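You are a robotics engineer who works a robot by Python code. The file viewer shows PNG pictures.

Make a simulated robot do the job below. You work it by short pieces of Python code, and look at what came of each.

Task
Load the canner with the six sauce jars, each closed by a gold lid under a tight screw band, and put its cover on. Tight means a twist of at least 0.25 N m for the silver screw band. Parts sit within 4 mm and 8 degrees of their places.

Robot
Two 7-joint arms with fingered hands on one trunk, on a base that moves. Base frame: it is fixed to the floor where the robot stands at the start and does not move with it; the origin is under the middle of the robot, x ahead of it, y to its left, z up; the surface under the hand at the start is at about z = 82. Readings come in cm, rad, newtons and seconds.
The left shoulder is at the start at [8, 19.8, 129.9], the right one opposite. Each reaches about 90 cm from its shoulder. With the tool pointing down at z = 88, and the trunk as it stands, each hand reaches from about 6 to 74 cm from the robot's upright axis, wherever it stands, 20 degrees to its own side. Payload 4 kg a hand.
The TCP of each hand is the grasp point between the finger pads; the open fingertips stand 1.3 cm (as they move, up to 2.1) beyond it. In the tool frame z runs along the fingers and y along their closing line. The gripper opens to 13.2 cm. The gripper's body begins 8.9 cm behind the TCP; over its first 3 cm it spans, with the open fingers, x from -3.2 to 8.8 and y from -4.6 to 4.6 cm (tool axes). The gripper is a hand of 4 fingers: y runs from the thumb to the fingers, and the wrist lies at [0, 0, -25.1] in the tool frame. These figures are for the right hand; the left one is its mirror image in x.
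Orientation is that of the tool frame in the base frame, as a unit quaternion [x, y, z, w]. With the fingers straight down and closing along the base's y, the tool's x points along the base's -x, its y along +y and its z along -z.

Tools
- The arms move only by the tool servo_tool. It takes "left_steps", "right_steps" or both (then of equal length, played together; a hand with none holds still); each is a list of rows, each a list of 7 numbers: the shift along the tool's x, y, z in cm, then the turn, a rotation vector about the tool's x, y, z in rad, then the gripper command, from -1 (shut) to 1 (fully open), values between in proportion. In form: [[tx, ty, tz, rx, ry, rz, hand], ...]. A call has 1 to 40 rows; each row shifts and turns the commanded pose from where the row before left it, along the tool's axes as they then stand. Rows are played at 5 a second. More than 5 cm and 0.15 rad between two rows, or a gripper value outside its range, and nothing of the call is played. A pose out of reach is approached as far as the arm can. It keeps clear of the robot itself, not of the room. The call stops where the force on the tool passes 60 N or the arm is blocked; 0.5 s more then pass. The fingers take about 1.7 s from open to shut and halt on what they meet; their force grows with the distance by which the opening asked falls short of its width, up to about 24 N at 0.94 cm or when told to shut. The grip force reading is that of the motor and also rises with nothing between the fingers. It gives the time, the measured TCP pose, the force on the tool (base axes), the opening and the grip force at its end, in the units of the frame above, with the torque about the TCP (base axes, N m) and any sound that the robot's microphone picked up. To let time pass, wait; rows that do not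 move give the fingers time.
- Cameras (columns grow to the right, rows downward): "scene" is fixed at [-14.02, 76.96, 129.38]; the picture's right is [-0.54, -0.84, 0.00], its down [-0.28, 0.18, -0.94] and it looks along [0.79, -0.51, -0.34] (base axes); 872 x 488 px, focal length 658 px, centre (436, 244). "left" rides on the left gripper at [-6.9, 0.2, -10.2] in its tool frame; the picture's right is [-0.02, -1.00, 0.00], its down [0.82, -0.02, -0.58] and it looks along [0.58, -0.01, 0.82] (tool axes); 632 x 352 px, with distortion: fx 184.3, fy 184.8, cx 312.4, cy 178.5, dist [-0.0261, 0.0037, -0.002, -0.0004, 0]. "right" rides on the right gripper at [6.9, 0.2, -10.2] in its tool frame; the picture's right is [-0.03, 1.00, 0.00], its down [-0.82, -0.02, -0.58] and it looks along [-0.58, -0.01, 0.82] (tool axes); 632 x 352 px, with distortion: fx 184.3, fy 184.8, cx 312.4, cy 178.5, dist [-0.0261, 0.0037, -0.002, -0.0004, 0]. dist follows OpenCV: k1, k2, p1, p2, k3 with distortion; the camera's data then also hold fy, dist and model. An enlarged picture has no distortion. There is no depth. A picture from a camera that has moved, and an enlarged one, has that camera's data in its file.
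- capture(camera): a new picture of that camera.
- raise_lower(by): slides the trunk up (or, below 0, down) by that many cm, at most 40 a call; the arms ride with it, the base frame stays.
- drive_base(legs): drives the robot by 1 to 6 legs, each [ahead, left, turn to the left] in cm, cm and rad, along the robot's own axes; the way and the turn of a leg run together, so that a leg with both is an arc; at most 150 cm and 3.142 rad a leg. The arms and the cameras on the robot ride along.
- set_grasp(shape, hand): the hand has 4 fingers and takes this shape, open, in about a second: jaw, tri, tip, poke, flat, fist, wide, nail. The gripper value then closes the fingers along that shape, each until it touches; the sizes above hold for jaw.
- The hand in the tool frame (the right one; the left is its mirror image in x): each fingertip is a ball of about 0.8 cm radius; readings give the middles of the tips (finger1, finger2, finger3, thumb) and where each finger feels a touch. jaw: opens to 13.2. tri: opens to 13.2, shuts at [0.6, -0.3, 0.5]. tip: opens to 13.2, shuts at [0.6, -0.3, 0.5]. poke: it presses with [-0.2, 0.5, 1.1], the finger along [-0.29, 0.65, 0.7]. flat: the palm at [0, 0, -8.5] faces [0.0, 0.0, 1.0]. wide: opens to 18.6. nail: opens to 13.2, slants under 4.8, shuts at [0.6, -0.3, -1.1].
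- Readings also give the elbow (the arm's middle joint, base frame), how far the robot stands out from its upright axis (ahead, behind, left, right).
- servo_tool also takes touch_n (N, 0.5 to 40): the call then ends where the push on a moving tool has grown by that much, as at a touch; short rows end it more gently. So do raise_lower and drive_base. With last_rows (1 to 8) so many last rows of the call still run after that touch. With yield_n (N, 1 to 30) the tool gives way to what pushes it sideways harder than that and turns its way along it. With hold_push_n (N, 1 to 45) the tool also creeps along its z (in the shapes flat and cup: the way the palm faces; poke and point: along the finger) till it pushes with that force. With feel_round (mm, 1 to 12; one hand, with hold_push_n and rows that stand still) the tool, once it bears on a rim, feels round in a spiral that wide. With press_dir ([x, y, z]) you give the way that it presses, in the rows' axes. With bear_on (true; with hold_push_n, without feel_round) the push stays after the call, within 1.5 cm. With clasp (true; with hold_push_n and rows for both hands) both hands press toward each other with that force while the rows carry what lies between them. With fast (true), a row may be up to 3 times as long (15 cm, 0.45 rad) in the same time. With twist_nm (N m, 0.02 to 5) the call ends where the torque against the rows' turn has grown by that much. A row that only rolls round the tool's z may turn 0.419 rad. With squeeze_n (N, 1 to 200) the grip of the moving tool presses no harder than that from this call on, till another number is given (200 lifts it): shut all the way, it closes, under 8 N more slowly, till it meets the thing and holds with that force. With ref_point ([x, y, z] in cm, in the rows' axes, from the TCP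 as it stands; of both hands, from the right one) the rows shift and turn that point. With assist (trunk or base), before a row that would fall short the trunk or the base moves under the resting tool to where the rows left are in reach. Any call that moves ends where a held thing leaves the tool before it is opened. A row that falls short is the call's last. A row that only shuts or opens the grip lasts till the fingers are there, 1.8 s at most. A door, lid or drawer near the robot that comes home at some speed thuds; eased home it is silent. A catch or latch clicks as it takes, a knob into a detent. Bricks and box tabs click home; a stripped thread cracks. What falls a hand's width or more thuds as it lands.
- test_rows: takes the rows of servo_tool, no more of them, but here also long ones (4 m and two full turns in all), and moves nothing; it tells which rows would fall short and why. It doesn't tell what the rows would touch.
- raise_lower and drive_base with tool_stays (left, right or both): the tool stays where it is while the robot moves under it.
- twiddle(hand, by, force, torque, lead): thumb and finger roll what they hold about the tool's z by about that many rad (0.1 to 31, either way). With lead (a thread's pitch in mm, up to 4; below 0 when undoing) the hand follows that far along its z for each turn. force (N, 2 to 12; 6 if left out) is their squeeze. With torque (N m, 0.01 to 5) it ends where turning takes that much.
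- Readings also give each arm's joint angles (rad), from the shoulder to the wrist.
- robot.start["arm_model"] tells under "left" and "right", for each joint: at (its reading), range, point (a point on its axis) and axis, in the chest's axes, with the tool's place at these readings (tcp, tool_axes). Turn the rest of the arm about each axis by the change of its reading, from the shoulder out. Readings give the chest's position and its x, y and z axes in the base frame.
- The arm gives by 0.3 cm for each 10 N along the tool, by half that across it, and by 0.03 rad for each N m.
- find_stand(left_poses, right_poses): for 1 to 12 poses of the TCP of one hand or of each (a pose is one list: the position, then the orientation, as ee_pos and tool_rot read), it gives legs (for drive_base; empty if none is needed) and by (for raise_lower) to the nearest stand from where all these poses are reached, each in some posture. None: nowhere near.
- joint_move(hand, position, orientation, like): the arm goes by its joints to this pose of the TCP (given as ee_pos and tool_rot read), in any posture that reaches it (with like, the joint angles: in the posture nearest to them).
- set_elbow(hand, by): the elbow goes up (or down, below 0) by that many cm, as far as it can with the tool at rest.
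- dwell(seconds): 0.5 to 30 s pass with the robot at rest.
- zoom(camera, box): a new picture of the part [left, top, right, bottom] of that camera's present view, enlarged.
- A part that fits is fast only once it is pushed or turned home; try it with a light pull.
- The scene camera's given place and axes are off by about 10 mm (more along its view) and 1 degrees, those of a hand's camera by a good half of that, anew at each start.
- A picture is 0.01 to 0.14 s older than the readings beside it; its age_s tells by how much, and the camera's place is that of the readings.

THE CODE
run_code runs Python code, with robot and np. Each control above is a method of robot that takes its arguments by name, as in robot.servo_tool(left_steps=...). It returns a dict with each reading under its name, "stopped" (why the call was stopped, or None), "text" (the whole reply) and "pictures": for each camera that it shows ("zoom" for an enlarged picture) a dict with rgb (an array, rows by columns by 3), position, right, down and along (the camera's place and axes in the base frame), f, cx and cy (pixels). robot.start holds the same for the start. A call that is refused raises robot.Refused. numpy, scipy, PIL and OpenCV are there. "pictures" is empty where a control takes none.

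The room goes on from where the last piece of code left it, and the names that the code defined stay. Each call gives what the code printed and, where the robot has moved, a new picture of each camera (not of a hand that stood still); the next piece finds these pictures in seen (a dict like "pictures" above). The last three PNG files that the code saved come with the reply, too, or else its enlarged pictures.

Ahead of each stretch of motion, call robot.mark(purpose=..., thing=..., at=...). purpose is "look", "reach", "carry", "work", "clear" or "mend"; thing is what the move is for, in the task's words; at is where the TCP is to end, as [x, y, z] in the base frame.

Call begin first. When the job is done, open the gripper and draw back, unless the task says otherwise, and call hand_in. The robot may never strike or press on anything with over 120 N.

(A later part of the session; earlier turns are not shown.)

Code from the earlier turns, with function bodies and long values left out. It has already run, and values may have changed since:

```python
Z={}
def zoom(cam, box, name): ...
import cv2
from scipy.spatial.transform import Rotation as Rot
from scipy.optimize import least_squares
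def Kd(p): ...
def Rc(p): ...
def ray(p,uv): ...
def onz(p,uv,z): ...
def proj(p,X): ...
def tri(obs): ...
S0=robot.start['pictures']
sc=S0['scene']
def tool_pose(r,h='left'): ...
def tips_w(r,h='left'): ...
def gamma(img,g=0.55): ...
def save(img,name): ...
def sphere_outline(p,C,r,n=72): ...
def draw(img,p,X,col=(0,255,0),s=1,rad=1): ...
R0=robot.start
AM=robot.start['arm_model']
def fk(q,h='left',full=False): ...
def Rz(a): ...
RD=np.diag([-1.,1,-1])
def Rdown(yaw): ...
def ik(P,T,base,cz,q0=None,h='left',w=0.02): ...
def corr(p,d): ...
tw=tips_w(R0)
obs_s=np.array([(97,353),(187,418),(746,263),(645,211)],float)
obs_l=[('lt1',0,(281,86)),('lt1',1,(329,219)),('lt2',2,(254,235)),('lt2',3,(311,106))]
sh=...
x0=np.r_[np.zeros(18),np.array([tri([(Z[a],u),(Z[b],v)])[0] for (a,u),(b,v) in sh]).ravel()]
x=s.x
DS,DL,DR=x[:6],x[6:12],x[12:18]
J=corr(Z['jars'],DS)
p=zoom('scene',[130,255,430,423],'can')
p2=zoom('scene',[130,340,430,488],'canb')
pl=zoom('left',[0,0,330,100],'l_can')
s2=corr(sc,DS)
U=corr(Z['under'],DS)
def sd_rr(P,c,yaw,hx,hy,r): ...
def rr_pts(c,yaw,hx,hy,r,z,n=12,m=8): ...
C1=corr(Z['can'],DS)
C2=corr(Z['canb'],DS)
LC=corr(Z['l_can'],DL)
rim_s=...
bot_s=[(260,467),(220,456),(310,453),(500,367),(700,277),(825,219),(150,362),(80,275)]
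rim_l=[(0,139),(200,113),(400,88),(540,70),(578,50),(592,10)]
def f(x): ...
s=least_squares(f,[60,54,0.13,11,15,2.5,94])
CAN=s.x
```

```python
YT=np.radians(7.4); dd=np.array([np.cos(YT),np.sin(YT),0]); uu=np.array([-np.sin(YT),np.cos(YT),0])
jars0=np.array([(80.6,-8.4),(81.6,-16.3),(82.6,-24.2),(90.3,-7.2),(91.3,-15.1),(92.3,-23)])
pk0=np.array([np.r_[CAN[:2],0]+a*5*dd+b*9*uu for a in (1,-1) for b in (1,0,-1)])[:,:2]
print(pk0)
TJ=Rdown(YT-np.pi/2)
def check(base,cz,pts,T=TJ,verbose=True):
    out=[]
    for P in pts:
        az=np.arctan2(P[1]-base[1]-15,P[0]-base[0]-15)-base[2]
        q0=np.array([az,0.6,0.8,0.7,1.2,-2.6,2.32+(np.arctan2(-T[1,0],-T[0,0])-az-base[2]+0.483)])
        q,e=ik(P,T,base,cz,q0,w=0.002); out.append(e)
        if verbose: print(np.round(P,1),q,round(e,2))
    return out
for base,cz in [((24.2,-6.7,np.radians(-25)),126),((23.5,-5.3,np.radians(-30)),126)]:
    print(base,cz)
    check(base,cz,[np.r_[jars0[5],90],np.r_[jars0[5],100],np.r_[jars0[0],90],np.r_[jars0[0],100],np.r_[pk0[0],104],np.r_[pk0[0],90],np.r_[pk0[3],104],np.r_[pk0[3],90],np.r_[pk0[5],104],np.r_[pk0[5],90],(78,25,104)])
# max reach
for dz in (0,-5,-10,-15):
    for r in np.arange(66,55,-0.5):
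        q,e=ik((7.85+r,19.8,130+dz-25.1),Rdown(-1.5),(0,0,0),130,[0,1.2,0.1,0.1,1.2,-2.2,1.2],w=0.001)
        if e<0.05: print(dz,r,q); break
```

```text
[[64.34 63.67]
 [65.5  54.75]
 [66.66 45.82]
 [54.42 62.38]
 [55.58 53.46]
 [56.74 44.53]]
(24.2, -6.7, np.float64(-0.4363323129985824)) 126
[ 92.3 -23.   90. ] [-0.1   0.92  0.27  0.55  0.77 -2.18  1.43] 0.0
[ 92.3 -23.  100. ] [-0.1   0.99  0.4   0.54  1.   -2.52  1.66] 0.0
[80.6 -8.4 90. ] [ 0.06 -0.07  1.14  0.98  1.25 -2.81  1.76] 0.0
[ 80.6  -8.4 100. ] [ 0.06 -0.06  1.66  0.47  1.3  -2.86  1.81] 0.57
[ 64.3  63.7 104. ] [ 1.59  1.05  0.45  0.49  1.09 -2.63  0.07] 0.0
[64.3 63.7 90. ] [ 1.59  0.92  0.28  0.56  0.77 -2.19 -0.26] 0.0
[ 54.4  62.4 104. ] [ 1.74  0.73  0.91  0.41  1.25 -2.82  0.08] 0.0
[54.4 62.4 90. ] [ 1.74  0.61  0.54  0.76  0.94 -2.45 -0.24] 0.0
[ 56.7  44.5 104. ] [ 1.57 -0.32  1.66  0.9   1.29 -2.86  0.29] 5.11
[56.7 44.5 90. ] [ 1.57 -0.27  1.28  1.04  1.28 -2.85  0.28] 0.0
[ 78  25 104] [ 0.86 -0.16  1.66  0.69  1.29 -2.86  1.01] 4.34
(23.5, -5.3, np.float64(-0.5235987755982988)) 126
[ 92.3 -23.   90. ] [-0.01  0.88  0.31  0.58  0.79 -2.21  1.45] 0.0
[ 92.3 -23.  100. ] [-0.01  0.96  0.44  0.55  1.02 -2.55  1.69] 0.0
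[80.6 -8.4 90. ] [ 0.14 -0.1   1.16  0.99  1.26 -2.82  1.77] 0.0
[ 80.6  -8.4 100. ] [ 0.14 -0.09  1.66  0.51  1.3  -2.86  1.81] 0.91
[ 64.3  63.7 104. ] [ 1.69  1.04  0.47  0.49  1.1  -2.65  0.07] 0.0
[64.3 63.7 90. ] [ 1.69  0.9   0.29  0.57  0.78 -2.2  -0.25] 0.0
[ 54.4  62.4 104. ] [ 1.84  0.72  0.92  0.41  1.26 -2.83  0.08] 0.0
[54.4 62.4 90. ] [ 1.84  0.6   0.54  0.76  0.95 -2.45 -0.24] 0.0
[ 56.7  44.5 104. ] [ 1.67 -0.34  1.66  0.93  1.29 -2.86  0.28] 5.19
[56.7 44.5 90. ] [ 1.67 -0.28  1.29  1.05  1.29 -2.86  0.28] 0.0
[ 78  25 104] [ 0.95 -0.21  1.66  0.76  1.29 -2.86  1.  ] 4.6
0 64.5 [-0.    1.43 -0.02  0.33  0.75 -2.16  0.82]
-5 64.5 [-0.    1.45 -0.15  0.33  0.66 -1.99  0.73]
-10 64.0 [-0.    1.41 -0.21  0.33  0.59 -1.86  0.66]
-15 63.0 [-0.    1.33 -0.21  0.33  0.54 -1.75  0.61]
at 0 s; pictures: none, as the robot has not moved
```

```python
print('skirting',onz(corr(S0['right'],DR),[(283,52),(276,3)],0), onz(corr(S0['left'],DL),[(500,104),(470,165)],0))
print('table right end',onz(corr(S0['right'],DR),[(208,69),(300,293)],82))
print('knob',onz(corr(Z['s_tips'],DS),(388,76),86.5))
ST=dict(robot.start)
def upd(r):
    global ST
    ST={**ST,**r}; return r
def pose(h='left'): return tool_pose(ST,h)
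def g_of(w): return float(np.clip(2*w/13.2-1,-1,1))
def rows_from(P0,R0_,poses):
    rows=[];P=np.array(P0,float);R=R0_
    for Pn,Rn,g in poses:
        rows.append([*map(float,R.T@(np.array(Pn)-P)),*map(float,Rot.from_matrix(R.T@Rn).as_rotvec()),float(g)])
        P=np.array(Pn,float);R=Rn
    return rows
def lin(P0,Ra,P1,Rb,g0,g1,n=None,step=4.0,astep=0.13):
    P0=np.array(P0,float);P1=np.array(P1,float); rv=Rot.from_matrix(Rb@Ra.T).as_rotvec()
    if n is None: n=max(1,int(np.ceil(max(np.linalg.norm(P1-P0)/step,np.linalg.norm(rv)/astep))))
    return [(P0+(P1-P0)*t,Rot.from_rotvec(rv*t).as_matrix()@Ra,g0+(g1-g0)*t) for t in np.arange(1,n+1)/n]
PL,RL=pose('left');PR,RR=pose('right')
lrows=rows_from(PL,RL,lin(PL,RL,(57,34,103.5),TJ,1,1,n=12))
rrows=rows_from(PR,RR,lin(PR,RR,(33,-27,92),Rdown(0),1,-0.5,n=12))
t=robot.test_rows(left_steps=lrows,right_steps=rrows); print(t['text'])
def equiv(P,T,base):
    b0=ST['robot x, y, heading']; Rb=Rz(b0[2]-base[2])
    Pn=Rb@(np.array(P,float)-[base[0],base[1],0])+[b0[0],b0[1],0]
    return [*map(float,Pn),*map(float,Rot.from_matrix(Rb@T).as_quat())]
BB=(22.3,-14.4,np.radians(-22)); BA=(15.3,-0.4,np.radians(-22))
print(robot.find_stand(left_poses=[equiv(P,TJ,BB) for P in [np.r_[jars0[5],90],np.r_[jars0[5],103],np.r_[jars0[2],90],np.r_[jars0[2],103],np.r_[pk0[1],103],np.r_[pk0[1],90],np.r_[pk0[5],103],np.r_[pk0[5],90],np.r_[pk0[4],103]]])['text'])
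print(robot.find_stand(left_poses=[equiv(P,TJ,BA) for P in [np.r_[jars0[1],90],np.r_[pk0[0],103],np.r_[pk0[0],90],np.r_[pk0[3],90],(54.5,18.5,84),(54.5,18.5,88),(55.6,10,84),(62.5,23,84),(69,-24,84),np.r_[pk0[5],97]]])['text'])
```

```text
skirting [[ 55.61 -64.47   0.  ]
 [ 37.67 -65.6    0.  ]] [[ 28.25 -69.27  -0.  ]
 [-12.27 -72.9    0.  ]]
table right end [[ 56.61 -62.88  82.  ]
 [118.32 -54.96  82.  ]]
knob [82.71 13.25 86.5 ]
right hand would fall short: row 11, 12 (row 11: the arm would meet the robot's body; short by 3.0 cm and 0.0 rad; the last pose is in reach with the trunk moved by 5.0 cm; with assist the robot looks for a place from which the rows are in reach)
left fingertips at the last pose, as now bent (base frame): [[64.4, 33.2, 102.9], [64.0, 36.8, 102.9], [49.3, 34.9, 102.9], [49.8, 31.3, 102.9]]
right fingertips at the last pose, as now bent (base frame): [[31.1, -19.5, 91.6], [34.7, -19.5, 91.6], [34.7, -34.3, 91.6], [31.1, -34.3, 91.6]]
legs: [[22.5, 15.0, 0.0], [0.0, 0.0, 0.262]]
by: 10.0
legs: [[22.5, 15.0, 0.0], [0.0, 0.0, 0.262]]
by: 10.0
at 0 s; pictures: scene
```

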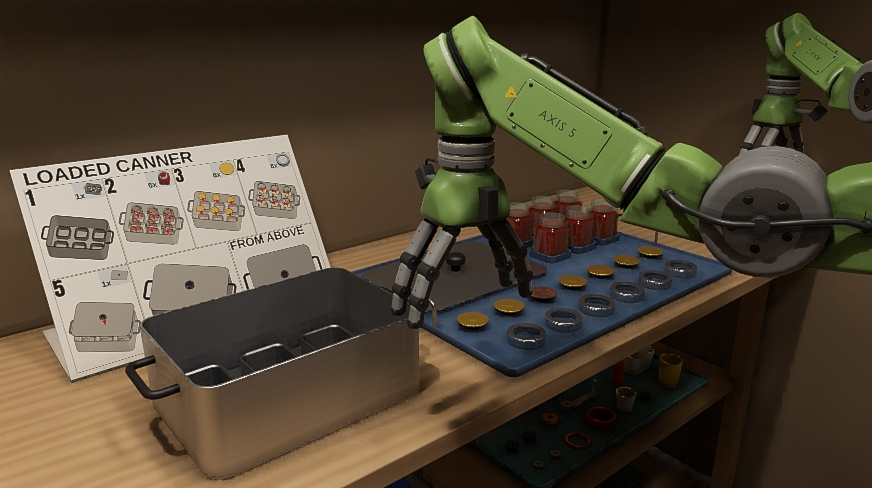

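```python
def test_pose(P,T,base,h='left',via=None):
    e=equiv(P,T,base); P0,Ra=pose(h)
    poses=[(np.array(e[:3]),Rot.from_quat(e[3:]).as_matrix(),1)]
    if via is not None:
        v=equiv(via,T,base); poses=[(np.array(v[:3]),Rot.from_quat(v[3:]).as_matrix(),1)]+poses
    t=robot.test_rows(**{h+'_steps':rows_from(P0,Ra,poses)})
    fs=robot.find_stand(**{h+'_poses':[e]})
    return t['text'].split('\n')[0][:260], fs['text'].replace('\n',' ')
for P in [np.r_[jars0[5],90],np.r_[jars0[5],103],np.r_[jars0[2],90],np.r_[jars0[2],103],np.r_[pk0[1],103],np.r_[pk0[1],90],np.r_[pk0[5],103],np.r_[pk0[5],90],np.r_[pk0[4],103]]:
    print(P,test_pose(P,TJ,BB,via=(80,25,100)))
for P in [np.r_[jars0[1],90],np.r_[pk0[0],103],np.r_[pk0[0],90],np.r_[pk0[3],90],(54.5,18.5,84),(54.5,18.5,88),(55.6,10,84),(62.5,23,84),(69,-24,84),np.r_[pk0[5],97]]:
    print(P,test_pose(P,TJ,BA,via=(72,30,98)))
```

```text
[ 92.3 -23.   90. ] ('every row is in reach', 'legs: [[15.0, 0.0, 0.0]] by: 0.0')
[ 92.3 -23.  103. ] ('every row is in reach', 'legs: [[15.0, 0.0, 0.0]] by: 0.0')
[ 82.6 -24.2  90. ] ('every row is in reach', 'legs: [[7.5, 0.0, 0.0]] by: 0.0')
[ 82.6 -24.2 103. ] ('every row is in reach', 'legs: [] by: 0.0')
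[ 65.5   54.75 103.  ] ('every row is in reach', 'legs: [[0.0, 15.0, 0.0]] by: 0.0')
[65.5  54.75 90.  ] ('every row is in reach', 'legs: [[0.0, 15.0, 0.0]] by: 0.0')
[ 56.74  44.53 103.  ] ('every row is in reach', 'legs: [] by: 0.0')
[56.74 44.53 90.  ] ('every row is in reach', 'legs: [] by: 0.0')
[ 55.58  53.46 103.  ] ('every row is in reach', 'legs: [[0.0, 7.5, 0.0]] by: 0.0')
[ 81.6 -16.3  90. ] ('every row is in reach', 'legs: [[15.0, 0.0, 0.0]] by: 0.0')
[ 64.34  63.67 103.  ] ('every row is in reach', 'legs: [[7.5, 7.5, 0.0]] by: 0.0')
[64.34 63.67 90.  ] ('every row is in reach', 'legs: [[0.0, 15.0, 0.0]] by: 0.0')
[54.42 62.38 90.  ] ('every row is in reach', 'legs: [[0.0, 7.5, 0.0]] by: 0.0')
(54.5, 18.5, 84) ('every row is in reach', 'legs: [] by: 0.0')
(54.5, 18.5, 88) ("left hand would fall short: row 2 (row 2: the arm would meet the robot's body; short by 7.7 cm and 0.0 rad; the last pose is in reach with the trunk moved by 5.0 cm; with assist the robot looks for a place from which the rows are in reach)", 'legs: [] by: 10.0')
(55.6, 10, 84) ("left hand would fall short: row 2 (row 2: the arm would meet the robot's body; short by 8.6 cm and 0.0 rad; another posture of the arm reaches the last pose; with assist the robot looks for a place from which the rows are in reach)", 'legs: [] by: 0.0')
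(62.5, 23, 84) ('every row is in reach', 'legs: [] by: 0.0')
(69, -24, 84) ('every row is in reach', 'legs: [[7.5, -7.5, 0.0]] by: 0.0')
[56.74 44.53 97.  ] ('every row is in reach', 'legs: [] by: 0.0')
at 0 s; pictures: scene
```

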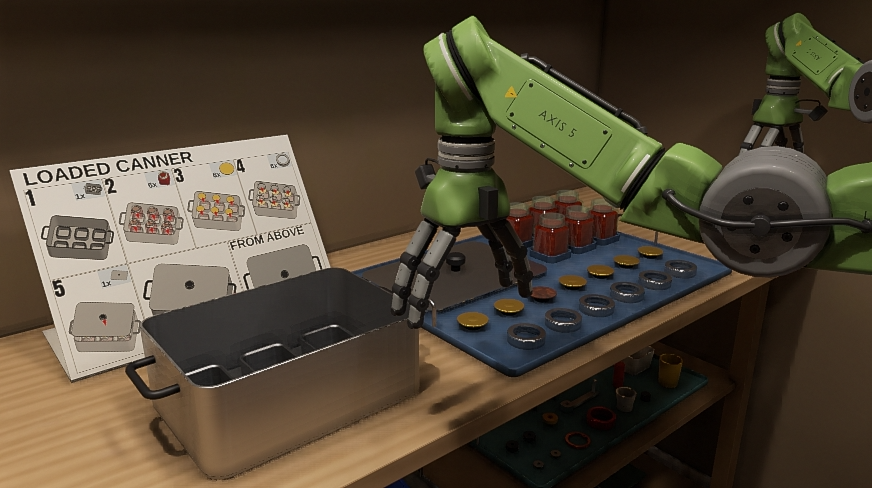

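```python
for P in [(38,-20,93),(38,-22,95),(40,-20,96),(36,-20,93),(42,-22,97)]:
    rrows=rows_from(PR,RR,lin(PR,RR,P,Rdown(0.3),1,1,n=12))
    print(P,robot.test_rows(right_steps=rrows)['text'].split('\n')[0][:200])
BA=(19.3,-3.4,np.radians(-22))
for P in [np.r_[jars0[3],90],np.r_[jars0[3],103],np.r_[jars0[0],103],np.r_[pk0[0],103],np.r_[pk0[0],90],np.r_[pk0[3],103],(75,30,103)]:
    print(P,test_pose(P,TJ,BA,via=(80,25,100))[0])
```

```text
(38, -20, 93) every row is in reach
(38, -22, 95) right hand would fall short: row 11, 12 (row 11: the arm would meet the robot's body; short by 2.1 cm and 0.017 rad; another posture of the arm reaches the last pose; with assist the robot looks for a
(40, -20, 96) every row is in reach
(36, -20, 93) right hand would fall short: row 10, 11, 12 (row 10: the arm would meet the robot's body; short by 1.0 cm and 0.0 rad; another posture of the arm reaches the last pose; with assist the robot looks for
(42, -22, 97) right hand would fall short: row 12 (row 12: joint 3, 6 at its end (1 is at the shoulder); short by 1.0 cm and 0.017 rad; the last pose is in reach with the trunk moved by 5.0 cm; with assist the robo
[90.3 -7.2 90. ] every row is in reach
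[ 90.3  -7.2 103. ] every row is in reach
[ 80.6  -8.4 103. ] every row is in reach
[ 64.34  63.67 103.  ] every row is in reach
[64.34 63.67 90.  ] every row is in reach
[ 54.42  62.38 103.  ] every row is in reach
(75, 30, 103) every row is in reach
at 0 s; pictures: scene
```

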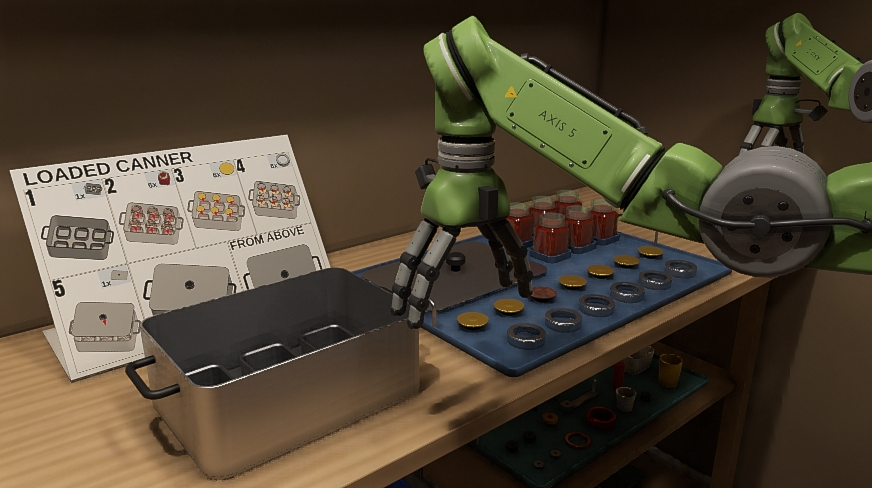

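```python
LOG=[]
def brief(r,h='left'):
    P,R=tool_pose(r,h); yaw=np.degrees(np.arctan2(-R[1,0],-R[0,0]))
    print(f"t={r['time']} stop={r['stopped']} P={P} yaw={yaw:.1f} zax={np.round(R[:,2],3).tolist()} F={r[h+'_force']} Tq={r[h+'_wrist_torque']} w={r[h+'_width']} gf={r[h+'_grasp_force']} q={r[h+'_joint angles']} cz={r['chest position'][2]}")
    known=('time','left_','right_','trunk travel','robot x','stands out','chest')
    for l in r['text'].split('\n'):
        if not l.startswith(known) or 'touch' in l: print('   >',l)
def servo(**k):
    r=robot.servo_tool(**k); upd(r); LOG.append({a:b for a,b in r.items() if a!='pictures'}); brief(r); return r
def snap(cam,name,box=None):
    r=robot.zoom(camera=cam,box=box) if box is not None else robot.capture(camera=cam)
    p=dict(r['pictures']['zoom' if box is not None else cam]); p['cam']=cam
    p['tool']=pose('left'); p['tips']=np.array(ST['left_fingertips'])
    Z[name]=p; return p
lrows=rows_from(PL,RL,lin(PL,RL,(57,36,103.5),TJ,1,1,n=12))
rrows=rows_from(PR,RR,lin(PR,RR,(40,-20,96),Rdown(0.8),1,1,n=12))
t=robot.test_rows(left_steps=lrows,right_steps=rrows); print(t['text'].split('\n')[0])
if t['text'].startswith('every'):
    robot.mark(purpose='reach',thing='sauce jar',at=[57,36,103.5])
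    r=servo(left_steps=lrows,right_steps=rrows); print(r['text']); print(r['pictures'].keys())
    snap('left','A_full')
    bx=proj(corr(Z['A_full'],DL),rr_pts(CAN[:2],CAN[2],*CAN[3:6],93.5)); print(bx.min(0),bx.max(0))
```

```text
every row is in reach
t=3.6 stop=None P=[ 56.86  36.03 103.59] yaw=-82.6 zax=[-0.003, -0.003, -1.0] F=[0.6, -0.6, 0.1] Tq=[-0.01, -0.02, 0.0] w=13.18 gf=0.1 q=[0.325, 0.346, 1.204, 0.506, 1.29, -2.854, 1.094] cz=130.31
   > left joints allow a turn about the tool's z of: [4.014, -2.269]
   > right joints allow a turn about the tool's z of: [3.491, -2.443]
time: 3.6
left_ee_pos: [56.86, 36.03, 103.59]
left_tool_rot: [0.66, 0.751, -0.002, 0.0]
left_force: [0.6, -0.6, 0.1]
left_wrist_torque: [-0.01, -0.02, 0.0]
left_width: 13.18
left_grasp_force: 0.1
left_shape: jaw
left_fingertips: [[-1.83, 7.42, 0.52], [1.79, 7.43, 0.51], [1.86, -7.39, 0.5], [-1.85, -7.39, 0.5]]
left_joint angles: [0.325, 0.346, 1.204, 0.506, 1.29, -2.854, 1.094]
left_elbow: [29.44, 26.82, 117.82]
right_ee_pos: [40.19, -19.99, 95.95]
right_tool_rot: [-0.388, 0.922, 0.0, 0.001]
right_force: [-0.1, -0.7, 0.2]
right_wrist_torque: [-0.05, 0.02, 0.01]
right_width: 13.21
right_grasp_force: 0.1
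right_shape: jaw
right_fingertips: [[1.81, 7.41, 0.5], [-1.83, 7.37, 0.5], [-1.8, -7.5, 0.5], [1.76, -7.44, 0.5]]
right_joint angles: [0.007, -0.761, 1.6, 1.229, 1.827, 2.88, -0.548]
right_elbow: [11.15, -19.83, 109.76]
left joints allow a turn about the tool's z of: [4.014, -2.269]
right joints allow a turn about the tool's z of: [3.491, -2.443]
trunk travel left (down, up): [-70.9, 13.1]
robot x, y, heading: [0.11, -0.08, -0.002]
stands out: [65.3, 27.5, 42.0, 27.7]
chest position: [0.33, 0.14, 130.31]
chest axes: [[1.0, 0.0, -0.002], [0.0, 1.0, -0.0005], [0.002, 0.0005, 1.0]]
dict_keys([])
[176.67 143.3 ] [346.04 271.96]
at 4 s; pictures: scene, right, left
```

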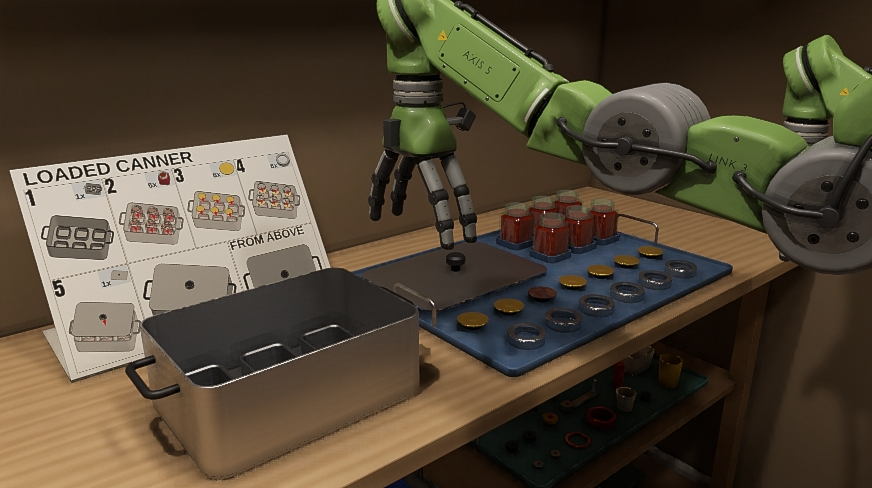

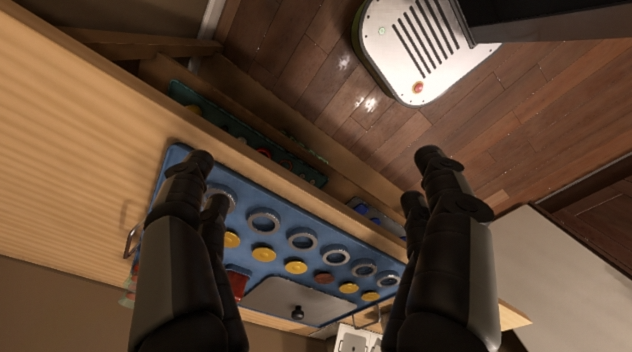

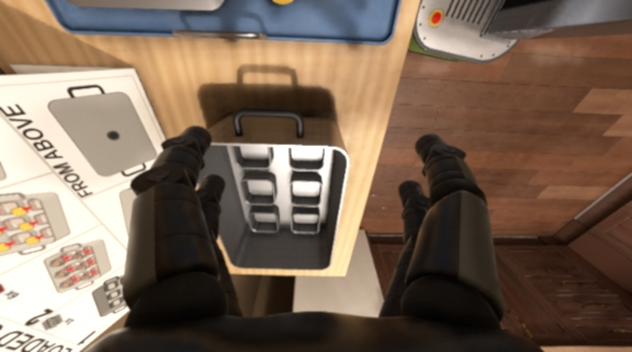

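```python
p=snap('left','A_can',[190,130,370,280]); save(p['rgb'],'o1')
p=snap('left','A_pk',[225,140,335,240]); 
p=snap('scene','A_tips',[355,175,500,256]); 
p=snap('right','A_r',[140,0,520,212]); save(gamma(p['rgb'],0.5),'o2')
snap('right','A_rfull'); snap('scene','A_jars',[485,180,635,264])
save(cv2.resize(Z['A_pk']['rgb'],None,fx=2,fy=2,interpolation=cv2.INTER_CUBIC),'o3')
save(Z['A_can']['rgb'],'o1');save(gamma(Z['A_r']['rgb'],0.5),'o2');
```

```text
at 4 s; pictures: o3.png, o1.png, o2.png
```

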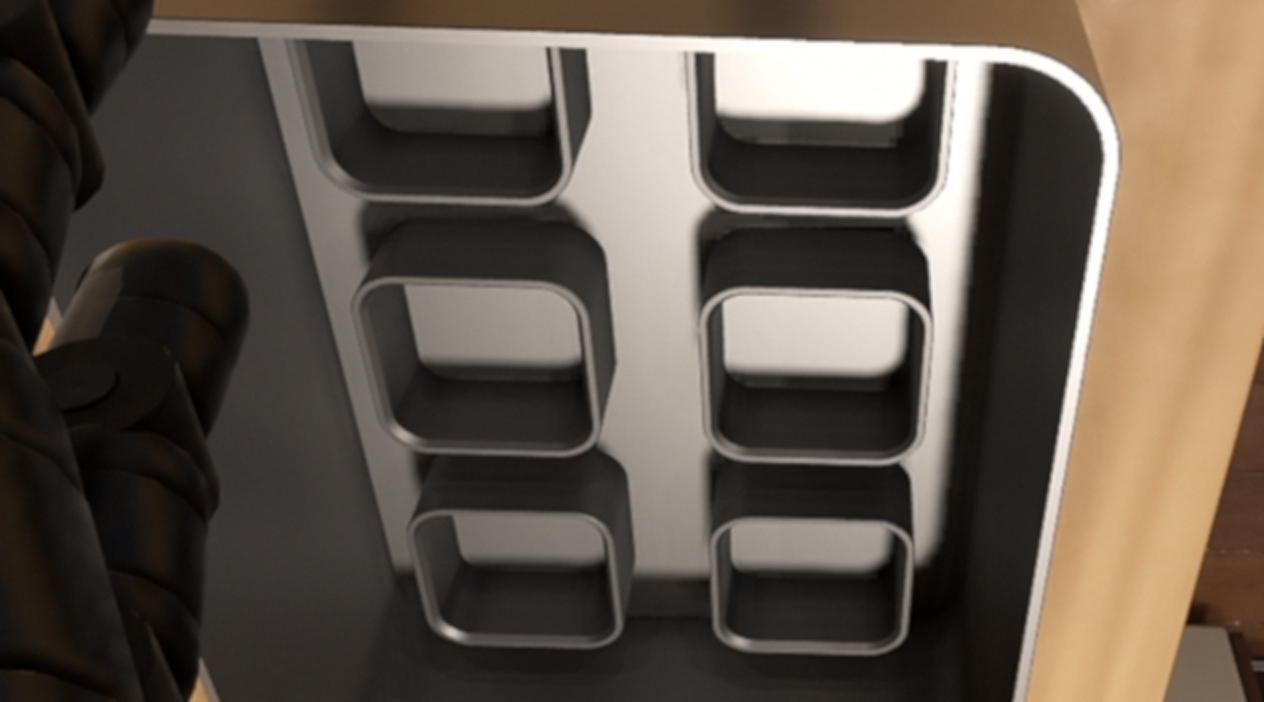

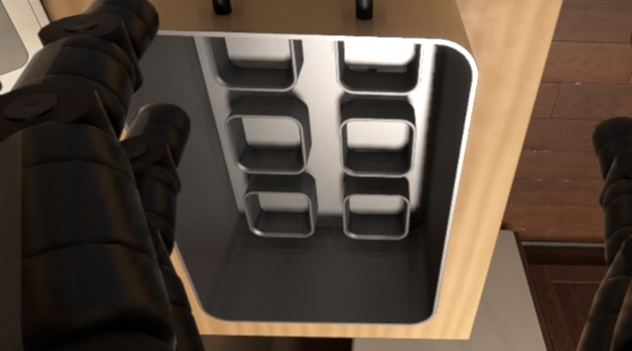

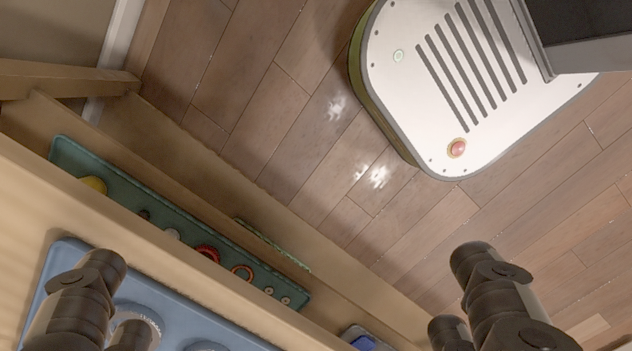

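```python
from scipy.ndimage import map_coordinates, gaussian_filter, gaussian_filter1d
RA=corr(Z['A_r'],DR)
es=tri([(RA,(457,147)),(corr(Z['lt2'],DL),(120,88))]); print('estop',es)
print('base top outline',onz(RA,[(361,60),(385,120),(415,165),(450,181),(520,145),(598,75),(378,0)],es[0][2]-1).round(1).tolist())
print('base low outline',onz(RA,[(348,62),(360,100),(410,164)],4).round(1).tolist())
for z in (5,10,15,20): print('bottom shelf',z,onz(RA,[(135,90),(420,305)],z).round(1).tolist())
print('leg foot',onz(RA,[(141,80)],0))
for n,c in [('s_tips','scene'),('can','scene'),('canb','scene'),('jars','scene'),('lids1','scene'),('lids2','scene'),('l_can','left'),('lt1','left'),('lt2','left'),('l_b','left'),('r1','right')]: Z[n]['cam']=c
def cdist(uvc,uv,closed=True):
    A=uvc; B=np.roll(uvc,-1,0)
    if not closed: A,B=A[:-1],B[:-1]
    D=B-A; L2=(D*D).sum(1)+1e-12
    W=uv[:,None,:]-A[None]; t=np.clip((W*D).sum(2)/L2,0,1)
    E=W-t[...,None]*D; d=np.linalg.norm(E,axis=2); k=d.argmin(1); i=np.arange(len(uv))
    return d[i,k]*np.sign(D[k,0]*E[i,k,1]-D[k,1]*E[i,k,0])
def extract(p,X,mode,srch=5,sel=None,chan=None,sig=0.8,thr=3):
    """points near projected closed curve X; mode ridge / out (brighter outside) / in (brighter inside) / any"""
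    uv=proj(p,X); T=np.roll(uv,-1,0)-np.roll(uv,1,0); T/=np.linalg.norm(T,axis=1,keepdims=True)+1e-9
    N=np.c_[T[:,1],-T[:,0]]
    if ((uv-uv.mean(0))*N).sum()<0: N=-N
    rgb=p['rgb'].astype(float); g=(255*np.sqrt(rgb.mean(2)/255)) if chan is None else chan(rgb)
    g=gaussian_filter(g,sig); H,W=g.shape; s=np.arange(-srch,srch+.01,.25); out=[]
    for i,(u,n,t) in enumerate(zip(uv,N,T)):
        if sel is not None and not sel(u,X[i]): continue
        if not(srch<u[0]<W-srch and srch<u[1]<H-srch): continue
        pr=np.mean([map_coordinates(g,[u[1]+s*n[1]+k*t[1],u[0]+s*n[0]+k*t[0]],order=1) for k in (-1.5,0,1.5)],0)
        if mode=='ridge': v=-gaussian_filter1d(pr,5,order=2,mode='nearest')*16*3
        else:
            v=gaussian_filter1d(pr,2,order=1,mode='nearest')*4
            v={'out':v,'in':-v,'any':abs(v)}[mode]
        k=v.argmax()
        if 1<k<len(s)-2 and v[k]>thr: out.append(u+n*s[k])
    return np.array(out).reshape(-1,2)
def circ(c,r,n=72):
    t=np.linspace(0,2*np.pi,n,endpoint=False); return np.array(c,float)+r*np.c_[np.cos(t),np.sin(t),0*t]
PAR=dict(DS=DS.copy(),DL=DL.copy(),DR=DR.copy(),can=CAN.copy(),pk=np.array([4.8,8.9,3.0,1.0,86.0]))
PRI={'DS':(np.zeros(6),np.r_[1,1,1.5,.015,.015,.015]),'DL':(np.zeros(6),np.r_[.35,.35,.35,.007,.007,.007]),'DR':(np.zeros(6),np.r_[.35,.35,.35,.007,.007,.007])}
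CK={'scene':'DS','left':'DL','right':'DR'}
def cam(n,P=None):
    P=PAR if P is None else P; p=Z[n] if isinstance(n,str) else n
    return corr(p,P[CK[p['cam']]])
def pkc(P,i):
    c=P['can']; a=(1,1,1,-1,-1,-1)[i]; b=(1,0,-1)[i%3]
    return c[:2]+Rz(c[2])[:2,:2]@np.array([a*P['pk'][0],b*P['pk'][1]])
def m_pk(i): return lambda P: rr_pts(pkc(P,i),P['can'][2],P['pk'][2],P['pk'][2],P['pk'][3],P['pk'][4],n=8,m=5)
def m_rim(off=0,z=None): return lambda P: rr_pts(P['can'][:2],P['can'][2],P['can'][3]+off,P['can'][4]+off,P['can'][5]+off,P['can'][6] if z is None else z,n=20)
OBS={}
def resid(P,o,cams):
    n,kind,m,uv,sg=o
    if n not in cams: cams[n]=cam(n,P)
    c=cams[n]
    if kind=='pt': return ((proj(c,m(P))-uv)/sg).ravel()
    X=m(P,c) if kind=='sil' else m(P)
    return cdist(proj(c,X),np.array(uv,float))/sg
def solve(keys,names=None,verbose=True,extra=None):
    names=list(OBS) if names is None else names
    sz=[len(PAR[k]) for k in keys]
    def unpack(x):
        P=dict(PAR);i=0
        for k,n in zip(keys,sz): P[k]=x[i:i+n]; i+=n
        return P
    def f(x):
        P=unpack(x); cams={}
        r=[resid(P,OBS[n],cams) for n in names]
        r=[np.sign(a)*np.sqrt(2*4*(np.sqrt(1+a*a/4)-1))*min(1,np.sqrt(12/max(len(a),1))) for a in r]
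        r+=[(P[k]-PRI[k][0])/PRI[k][1] for k in keys if k in PRI]
        if extra: r.append(extra(P))
        return np.concatenate(r)
    s=least_squares(f,np.concatenate([PAR[k] for k in keys]),x_scale='jac',max_nfev=25)
    PAR.update({k:v.copy() for k,v in unpack(s.x).items() if k in keys})
    try: sd=unpack(np.sqrt(np.diag(np.linalg.inv(s.jac.T@s.jac))))
    except Exception: sd=None
    if verbose:
        cams={}
        print({n:round(float(np.sqrt(np.mean((resid(PAR,OBS[n],cams)*OBS[n][4])**2))),1) for n in names if len(OBS[n][3])})
        for k in keys:
            v=PAR[k].copy(); e=sd[k].copy() if sd else v*0
            if k in('DS','DL','DR'): v[3:]=np.degrees(v[3:]); e[3:]=np.degrees(e[3:])
            print(k,v,'+-',e)
def overlay(n,names=None,g=0.7,s=1,extra=()):
    im=gamma(Z[n]['rgb'],g); im=cv2.resize(im,None,fx=s,fy=s,interpolation=cv2.INTER_CUBIC); c=cam(n)
    def px(u): return (int(round((u[0]+.5)*s-.5)),int(round((u[1]+.5)*s-.5)))
    for k,o in OBS.items():
        if o[0]!=n or (names and k not in names): continue
        X=o[2](PAR,c) if o[1]=='sil' else o[2](PAR)
        for u in np.atleast_2d(proj(c,X)): 
            if abs(u).max()<4000: cv2.circle(im,px(u),1,(0,255,0),-1)
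        for u in np.atleast_2d(o[3]): cv2.circle(im,px(u),1,(255,0,255),-1)
    for X in extra:
        for u in np.atleast_2d(proj(c,X)):
            if abs(u).max()<4000: cv2.circle(im,px(u),1,(0,255,255),-1)
    return im
man={1:[(400,281),(540,285),(362,330),(383,415),(440,451),(560,454),(588,320),(598,410),(368,292)],4:[(760,290),(880,294),(703,340),(709,420),(750,458),(880,462),(930,340),(922,420),(713,300)],0:[(450,511),(570,514),(416,555),(432,620),(480,642),(590,645),(612,555),(621,615)],3:[(750,520),(870,521),(713,560),(717,620),(760,649),(870,652),(911,560),(906,620)],2:[(390,197),(520,201),(300,70),(320,150),(556,70),(568,150)],5:[(750,210),(890,214),(692,80),(697,160),(951,80),(944,160)]}
for i,v in man.items(): OBS[f'A_pk{i}']=('A_pk','cv',m_pk(i),np.array(v)/2-.25,1.)
OBS['A_rim']=('A_can','cv',m_rim(-0.12),np.array([(170,33),(300,37),(430,42),(463,52),(475,80),(460,170),(438,295),(425,319),(330,324),(230,320),(198,305),(178,255)]),1.)
OBS['s_rim']=('can','cv',m_rim(),np.array(rim_s),1.5)
OBS['s_bot']=('canb','cv',m_rim(0,82.05),np.array(bot_s),6)
OBS['l_rim']=('l_can','cv',m_rim(),np.array(rim_l),1.5)
OBS['s_pk0']=('can','cv',m_pk(0),np.array([(180,340),(230,322),(262,324),(290,352)]),1.5)
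OBS['s_pk1']=('can','cv',m_pk(1),np.array([(324,300),(345,335),(360,279),(410,262),(445,263),(478,295)]),1.5)
OBS['s_pk2']=('can','cv',m_pk(2),np.array([(500,240),(528,270),(530,222),(580,206),(610,208),(645,233)]),1.5)
OBS['l_pk3']=('l_can','cv',m_pk(3),np.array([(70,12),(105,58),(150,73),(195,68),(212,52),(195,10)]),1.5)
OBS['l_pk4']=('l_can','cv',m_pk(4),np.array([(248,10),(268,45),(310,51),(355,45),(374,25)]),1.5)
OBS['l_pk5']=('l_can','cv',m_pk(5),np.array([(425,5),(470,30),(520,24),(549,5)]),1.5)
OBS['s_tips']=('s_tips','pt',lambda P,tw=tw:tw,obs_s,2.5)
for n,i,uv in obs_l: OBS[f'lt{i}']=(n,'pt',lambda P,i=i,tw=tw:tw[i],np.array(uv,float),3)
solve(['DS','DL','can','pk'])
save(overlay('A_pk',s=2),'o1'); save(overlay('l_can',s=2)[:400],'o2')
save(overlay('A_tips',extra=[sphere_outline(cam('A_tips'),C,0.8,36) for C in tips_w(ST)]),'o3')
```

```text
estop (array([14.83, 12.85, 25.9 ]), [0.14, 0.14])
base top outline [[20.8, -17.1, 24.9], [23.6, -4.1, 24.9], [23.9, 9.7, 24.9], [19.6, 19.7, 24.9], [3.4, 23.9, 24.9], [-13.9, 21.8, 24.9], [12.8, -22.2, 24.9]]
base low outline [[19.8, -17.2, 4.0], [22.8, -8.0, 4.0], [22.0, 17.2, 4.0]]
bottom shelf 5 [[65.9, -55.1, 5.0], [49.5, 68.8, 5.0]]
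bottom shelf 10 [[64.4, -53.6, 10.0], [48.8, 64.2, 10.0]]
bottom shelf 15 [[62.9, -52.1, 15.0], [48.1, 59.5, 15.0]]
bottom shelf 20 [[61.3, -50.6, 20.0], [47.4, 54.9, 20.0]]
leg foot [[ 64.02 -56.54   0.  ]]
{'A_pk1': 0.7, 'A_pk4': 0.5, 'A_pk0': 0.5, 'A_pk3': 0.5, 'A_pk2': 0.6, 'A_pk5': 0.5, 'A_rim': 1.1, 's_rim': 1.3, 's_bot': 3.7, 'l_rim': 1.7, 's_pk0': 1.2, 's_pk1': 3.7, 's_pk2': 1.6, 'l_pk3': 0.5, 'l_pk4': 1.3, 'l_pk5': 0.8, 's_tips': 1.0, 'lt0': 0.7, 'lt1': 0.9, 'lt2': 3.3, 'lt3': 4.7}
DS [-1.92 -0.34  1.34  0.    0.36 -0.17] +- [0.24 0.15 0.26 0.11 0.19 0.12]
DL [ 0.03  0.1  -0.   -0.4  -0.32 -0.4 ] +- [0.06 0.04 0.04 0.07 0.15 0.15]
can [60.01 53.97  0.12 10.45 14.4   2.45 93.48] +- [0.07 0.08 0.   0.04 0.05 0.11 0.05]
pk [ 4.78  8.98  3.16  1.3  85.5 ] +- [0.02 0.03 0.01 0.07 0.07]
at 4 s; pictures: o1.png, o2.png, o3.png
```

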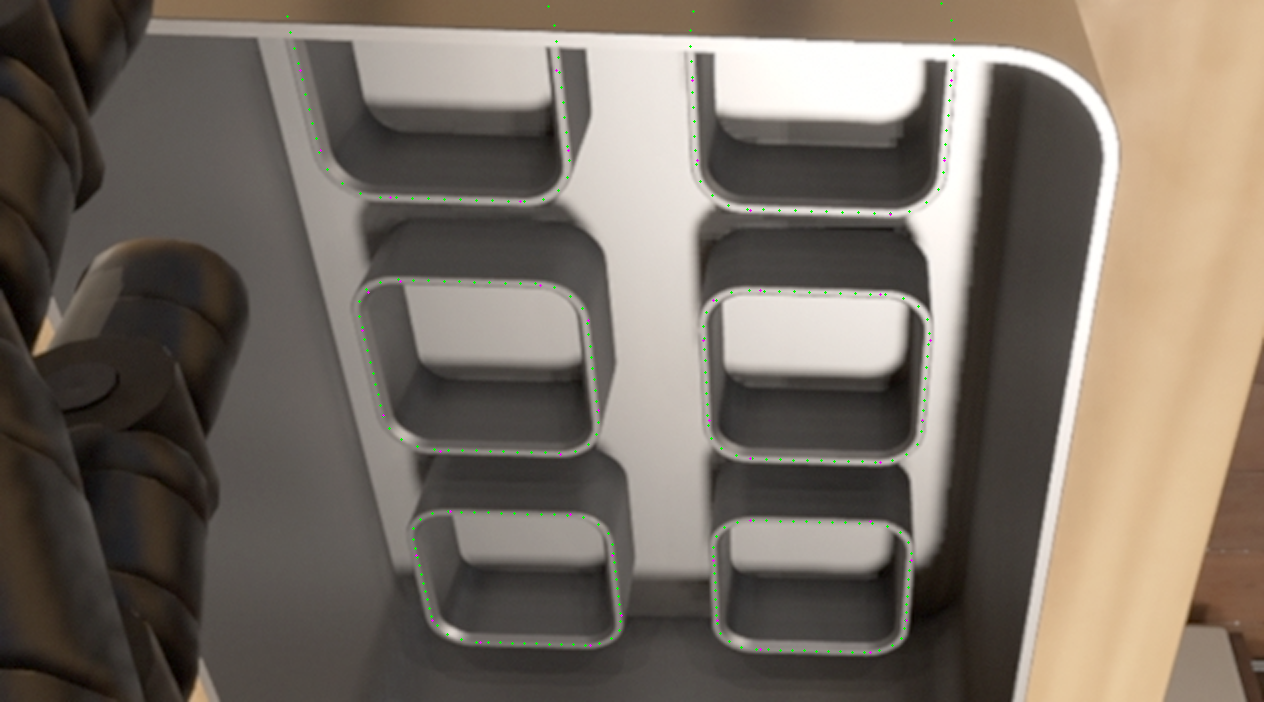

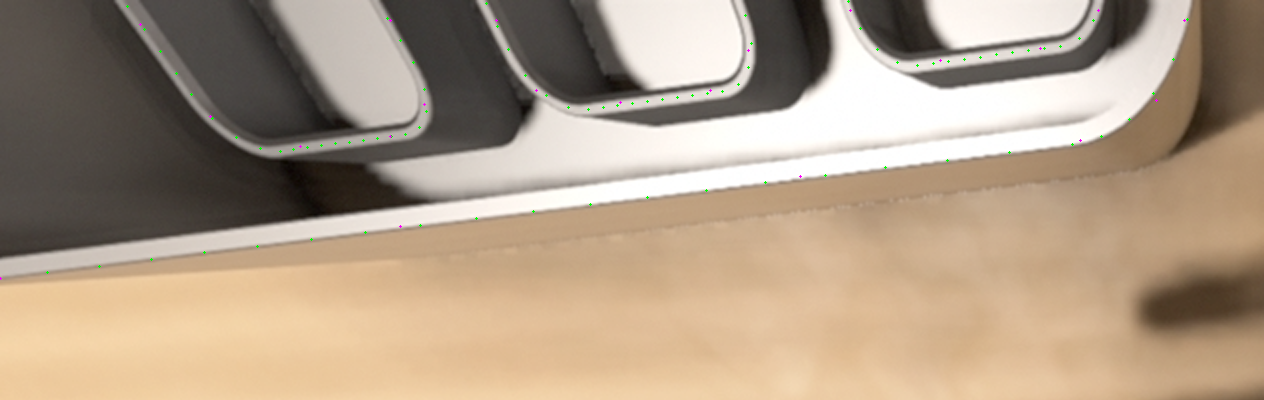

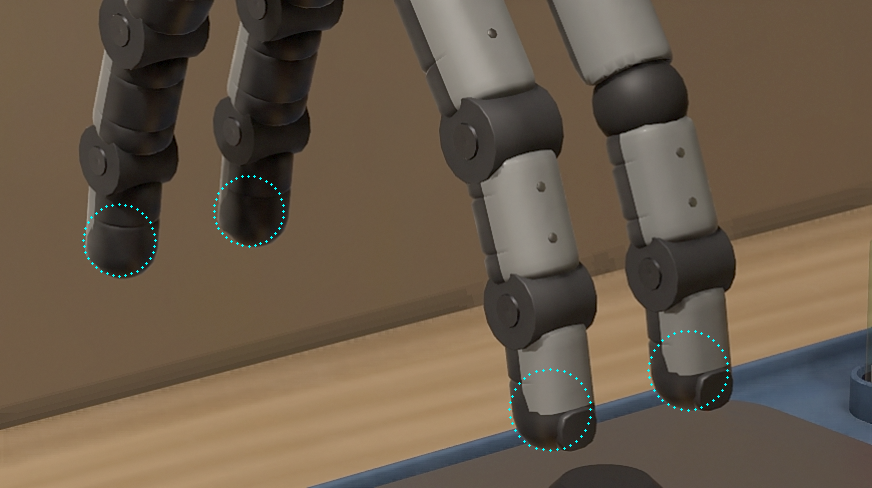

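```python
twA=tips_w(ST)
print(proj(cam('A_tips'),twA))
oA=np.array([(121,242),(251,213),(551,411),(690,372)],float)
pr=proj(cam('A_tips'),twA); oA=np.array([oA[np.linalg.norm(oA-u,axis=1).argmin()] for u in pr])
OBS['A_tips']=('A_tips','pt',lambda P,tw=twA:tw,oA,2.0)
solve(['DS','DL','can','pk'])
def leg_to(B):
    x,y,h=ST['robot x, y, heading']; th=B[2]-h
    d=Rz(-h)[:2,:2]@np.array([B[0]-x,B[1]-y])
    V=np.eye(2) if abs(th)<1e-4 else np.array([[np.sin(th),-(1-np.cos(th))],[1-np.cos(th),np.sin(th)]])/th
    return [*map(float,np.linalg.solve(V,d)),float(th)]
BA=(19.6,-3.4,np.radians(-22))
L=leg_to(BA); print(L)
robot.mark(purpose='reach',thing='sauce jar',at=[85.8,8.6,103.5])
r=upd(robot.drive_base(legs=[L])); brief(r); print(r['robot x, y, heading'],r['right_ee_pos'],r['chest position'])
```

```text
[[248.44 210.7 ]
 [118.86 239.93]
 [549.72 409.46]
 [687.76 370.18]]
{'A_pk1': 0.8, 'A_pk4': 0.5, 'A_pk0': 0.5, 'A_pk3': 0.5, 'A_pk2': 0.6, 'A_pk5': 0.5, 'A_rim': 1.1, 's_rim': 1.4, 's_bot': 3.6, 'l_rim': 1.7, 's_pk0': 1.2, 's_pk1': 3.8, 's_pk2': 1.6, 'l_pk3': 0.5, 'l_pk4': 1.2, 'l_pk5': 0.7, 's_tips': 1.1, 'lt0': 1.1, 'lt1': 1.3, 'lt2': 3.0, 'lt3': 4.4, 'A_tips': 0.6}
DS [-1.85 -0.31  1.2   0.04  0.29 -0.21] +- [0.18 0.13 0.18 0.09 0.12 0.08]
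DL [ 0.03  0.1  -0.02 -0.43 -0.34 -0.46] +- [0.05 0.04 0.04 0.07 0.13 0.13]
can [60.02 54.02  0.12 10.47 14.43  2.44 93.49] +- [0.06 0.05 0.   0.03 0.04 0.11 0.04]
pk [ 4.79  9.    3.17  1.3  85.5 ] +- [0.01 0.03 0.01 0.07 0.06]
[19.885599949111672, 0.4825585043627742, -0.3819724354387525]
t=5.9 stop=None P=[ 86.34   8.59 103.33] yaw=-104.5 zax=[-0.003, 0.0, -1.0] F=[0.6, -0.6, 0.2] Tq=[0.03, -0.02, 0.01] w=13.18 gf=0.1 q=[0.323, 0.344, 1.201, 0.513, 1.288, -2.85, 1.093] cz=130.39
[19.77, -3.11, -0.386] [50.14, -37.01, 95.89] [20.51, -3.5, 130.39]
at 6 s; pictures: scene, right, left
```

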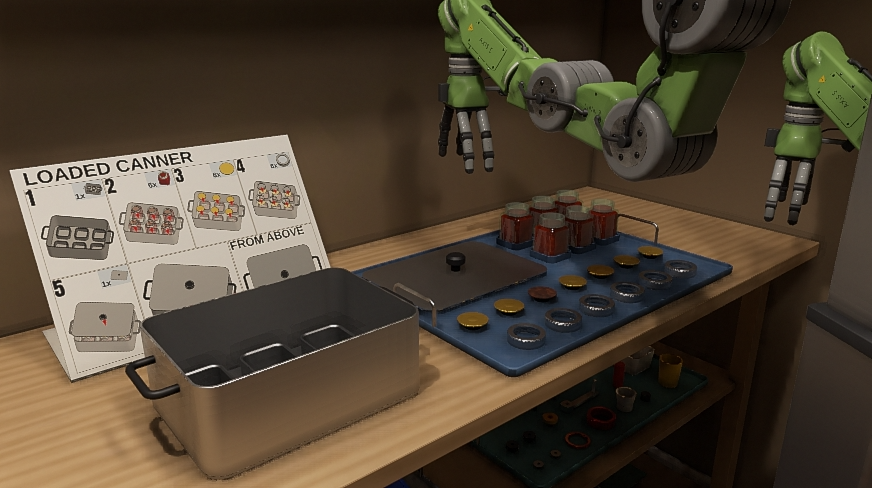

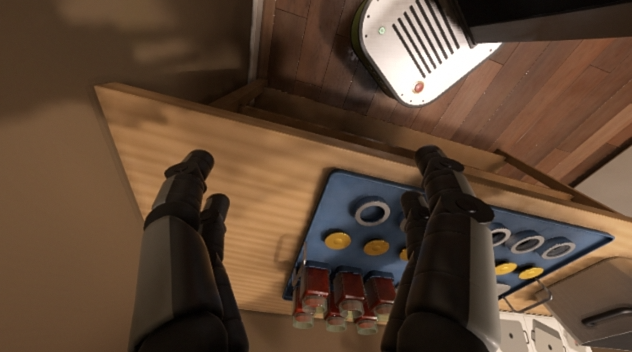

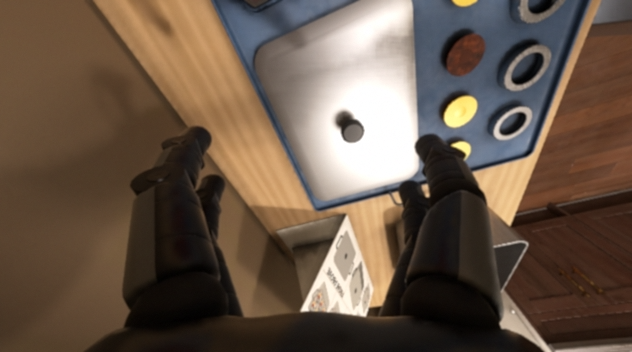

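```python
p=snap('left','B_lids',[400,0,600,165]); print(p['position'],ST['left_ee_pos'],r['pictures'].keys())
snap('left','B_cov',[235,0,445,215]); snap('left','B_full')
snap('scene','B_tips',[405,100,550,181]); snap('scene','B_jars',[485,183,630,264]); snap('scene','B_cover',[350,225,560,343])
snap('right','B_rj',[275,195,420,335]); snap('right','B_rl',[470,205,600,300])
save(Z['B_lids']['rgb'],'o1'); save(gamma(Z['B_jars']['rgb'],.7),'o2'); save(cv2.resize(gamma(Z['B_rj']['rgb'],.7),None,fx=2,fy=2),'o3')
```

```text
[ 84.71   1.97 113.51] [86.34, 8.59, 103.33] dict_keys([])
at 6 s; pictures: o1.png, o2.png, o3.png
```

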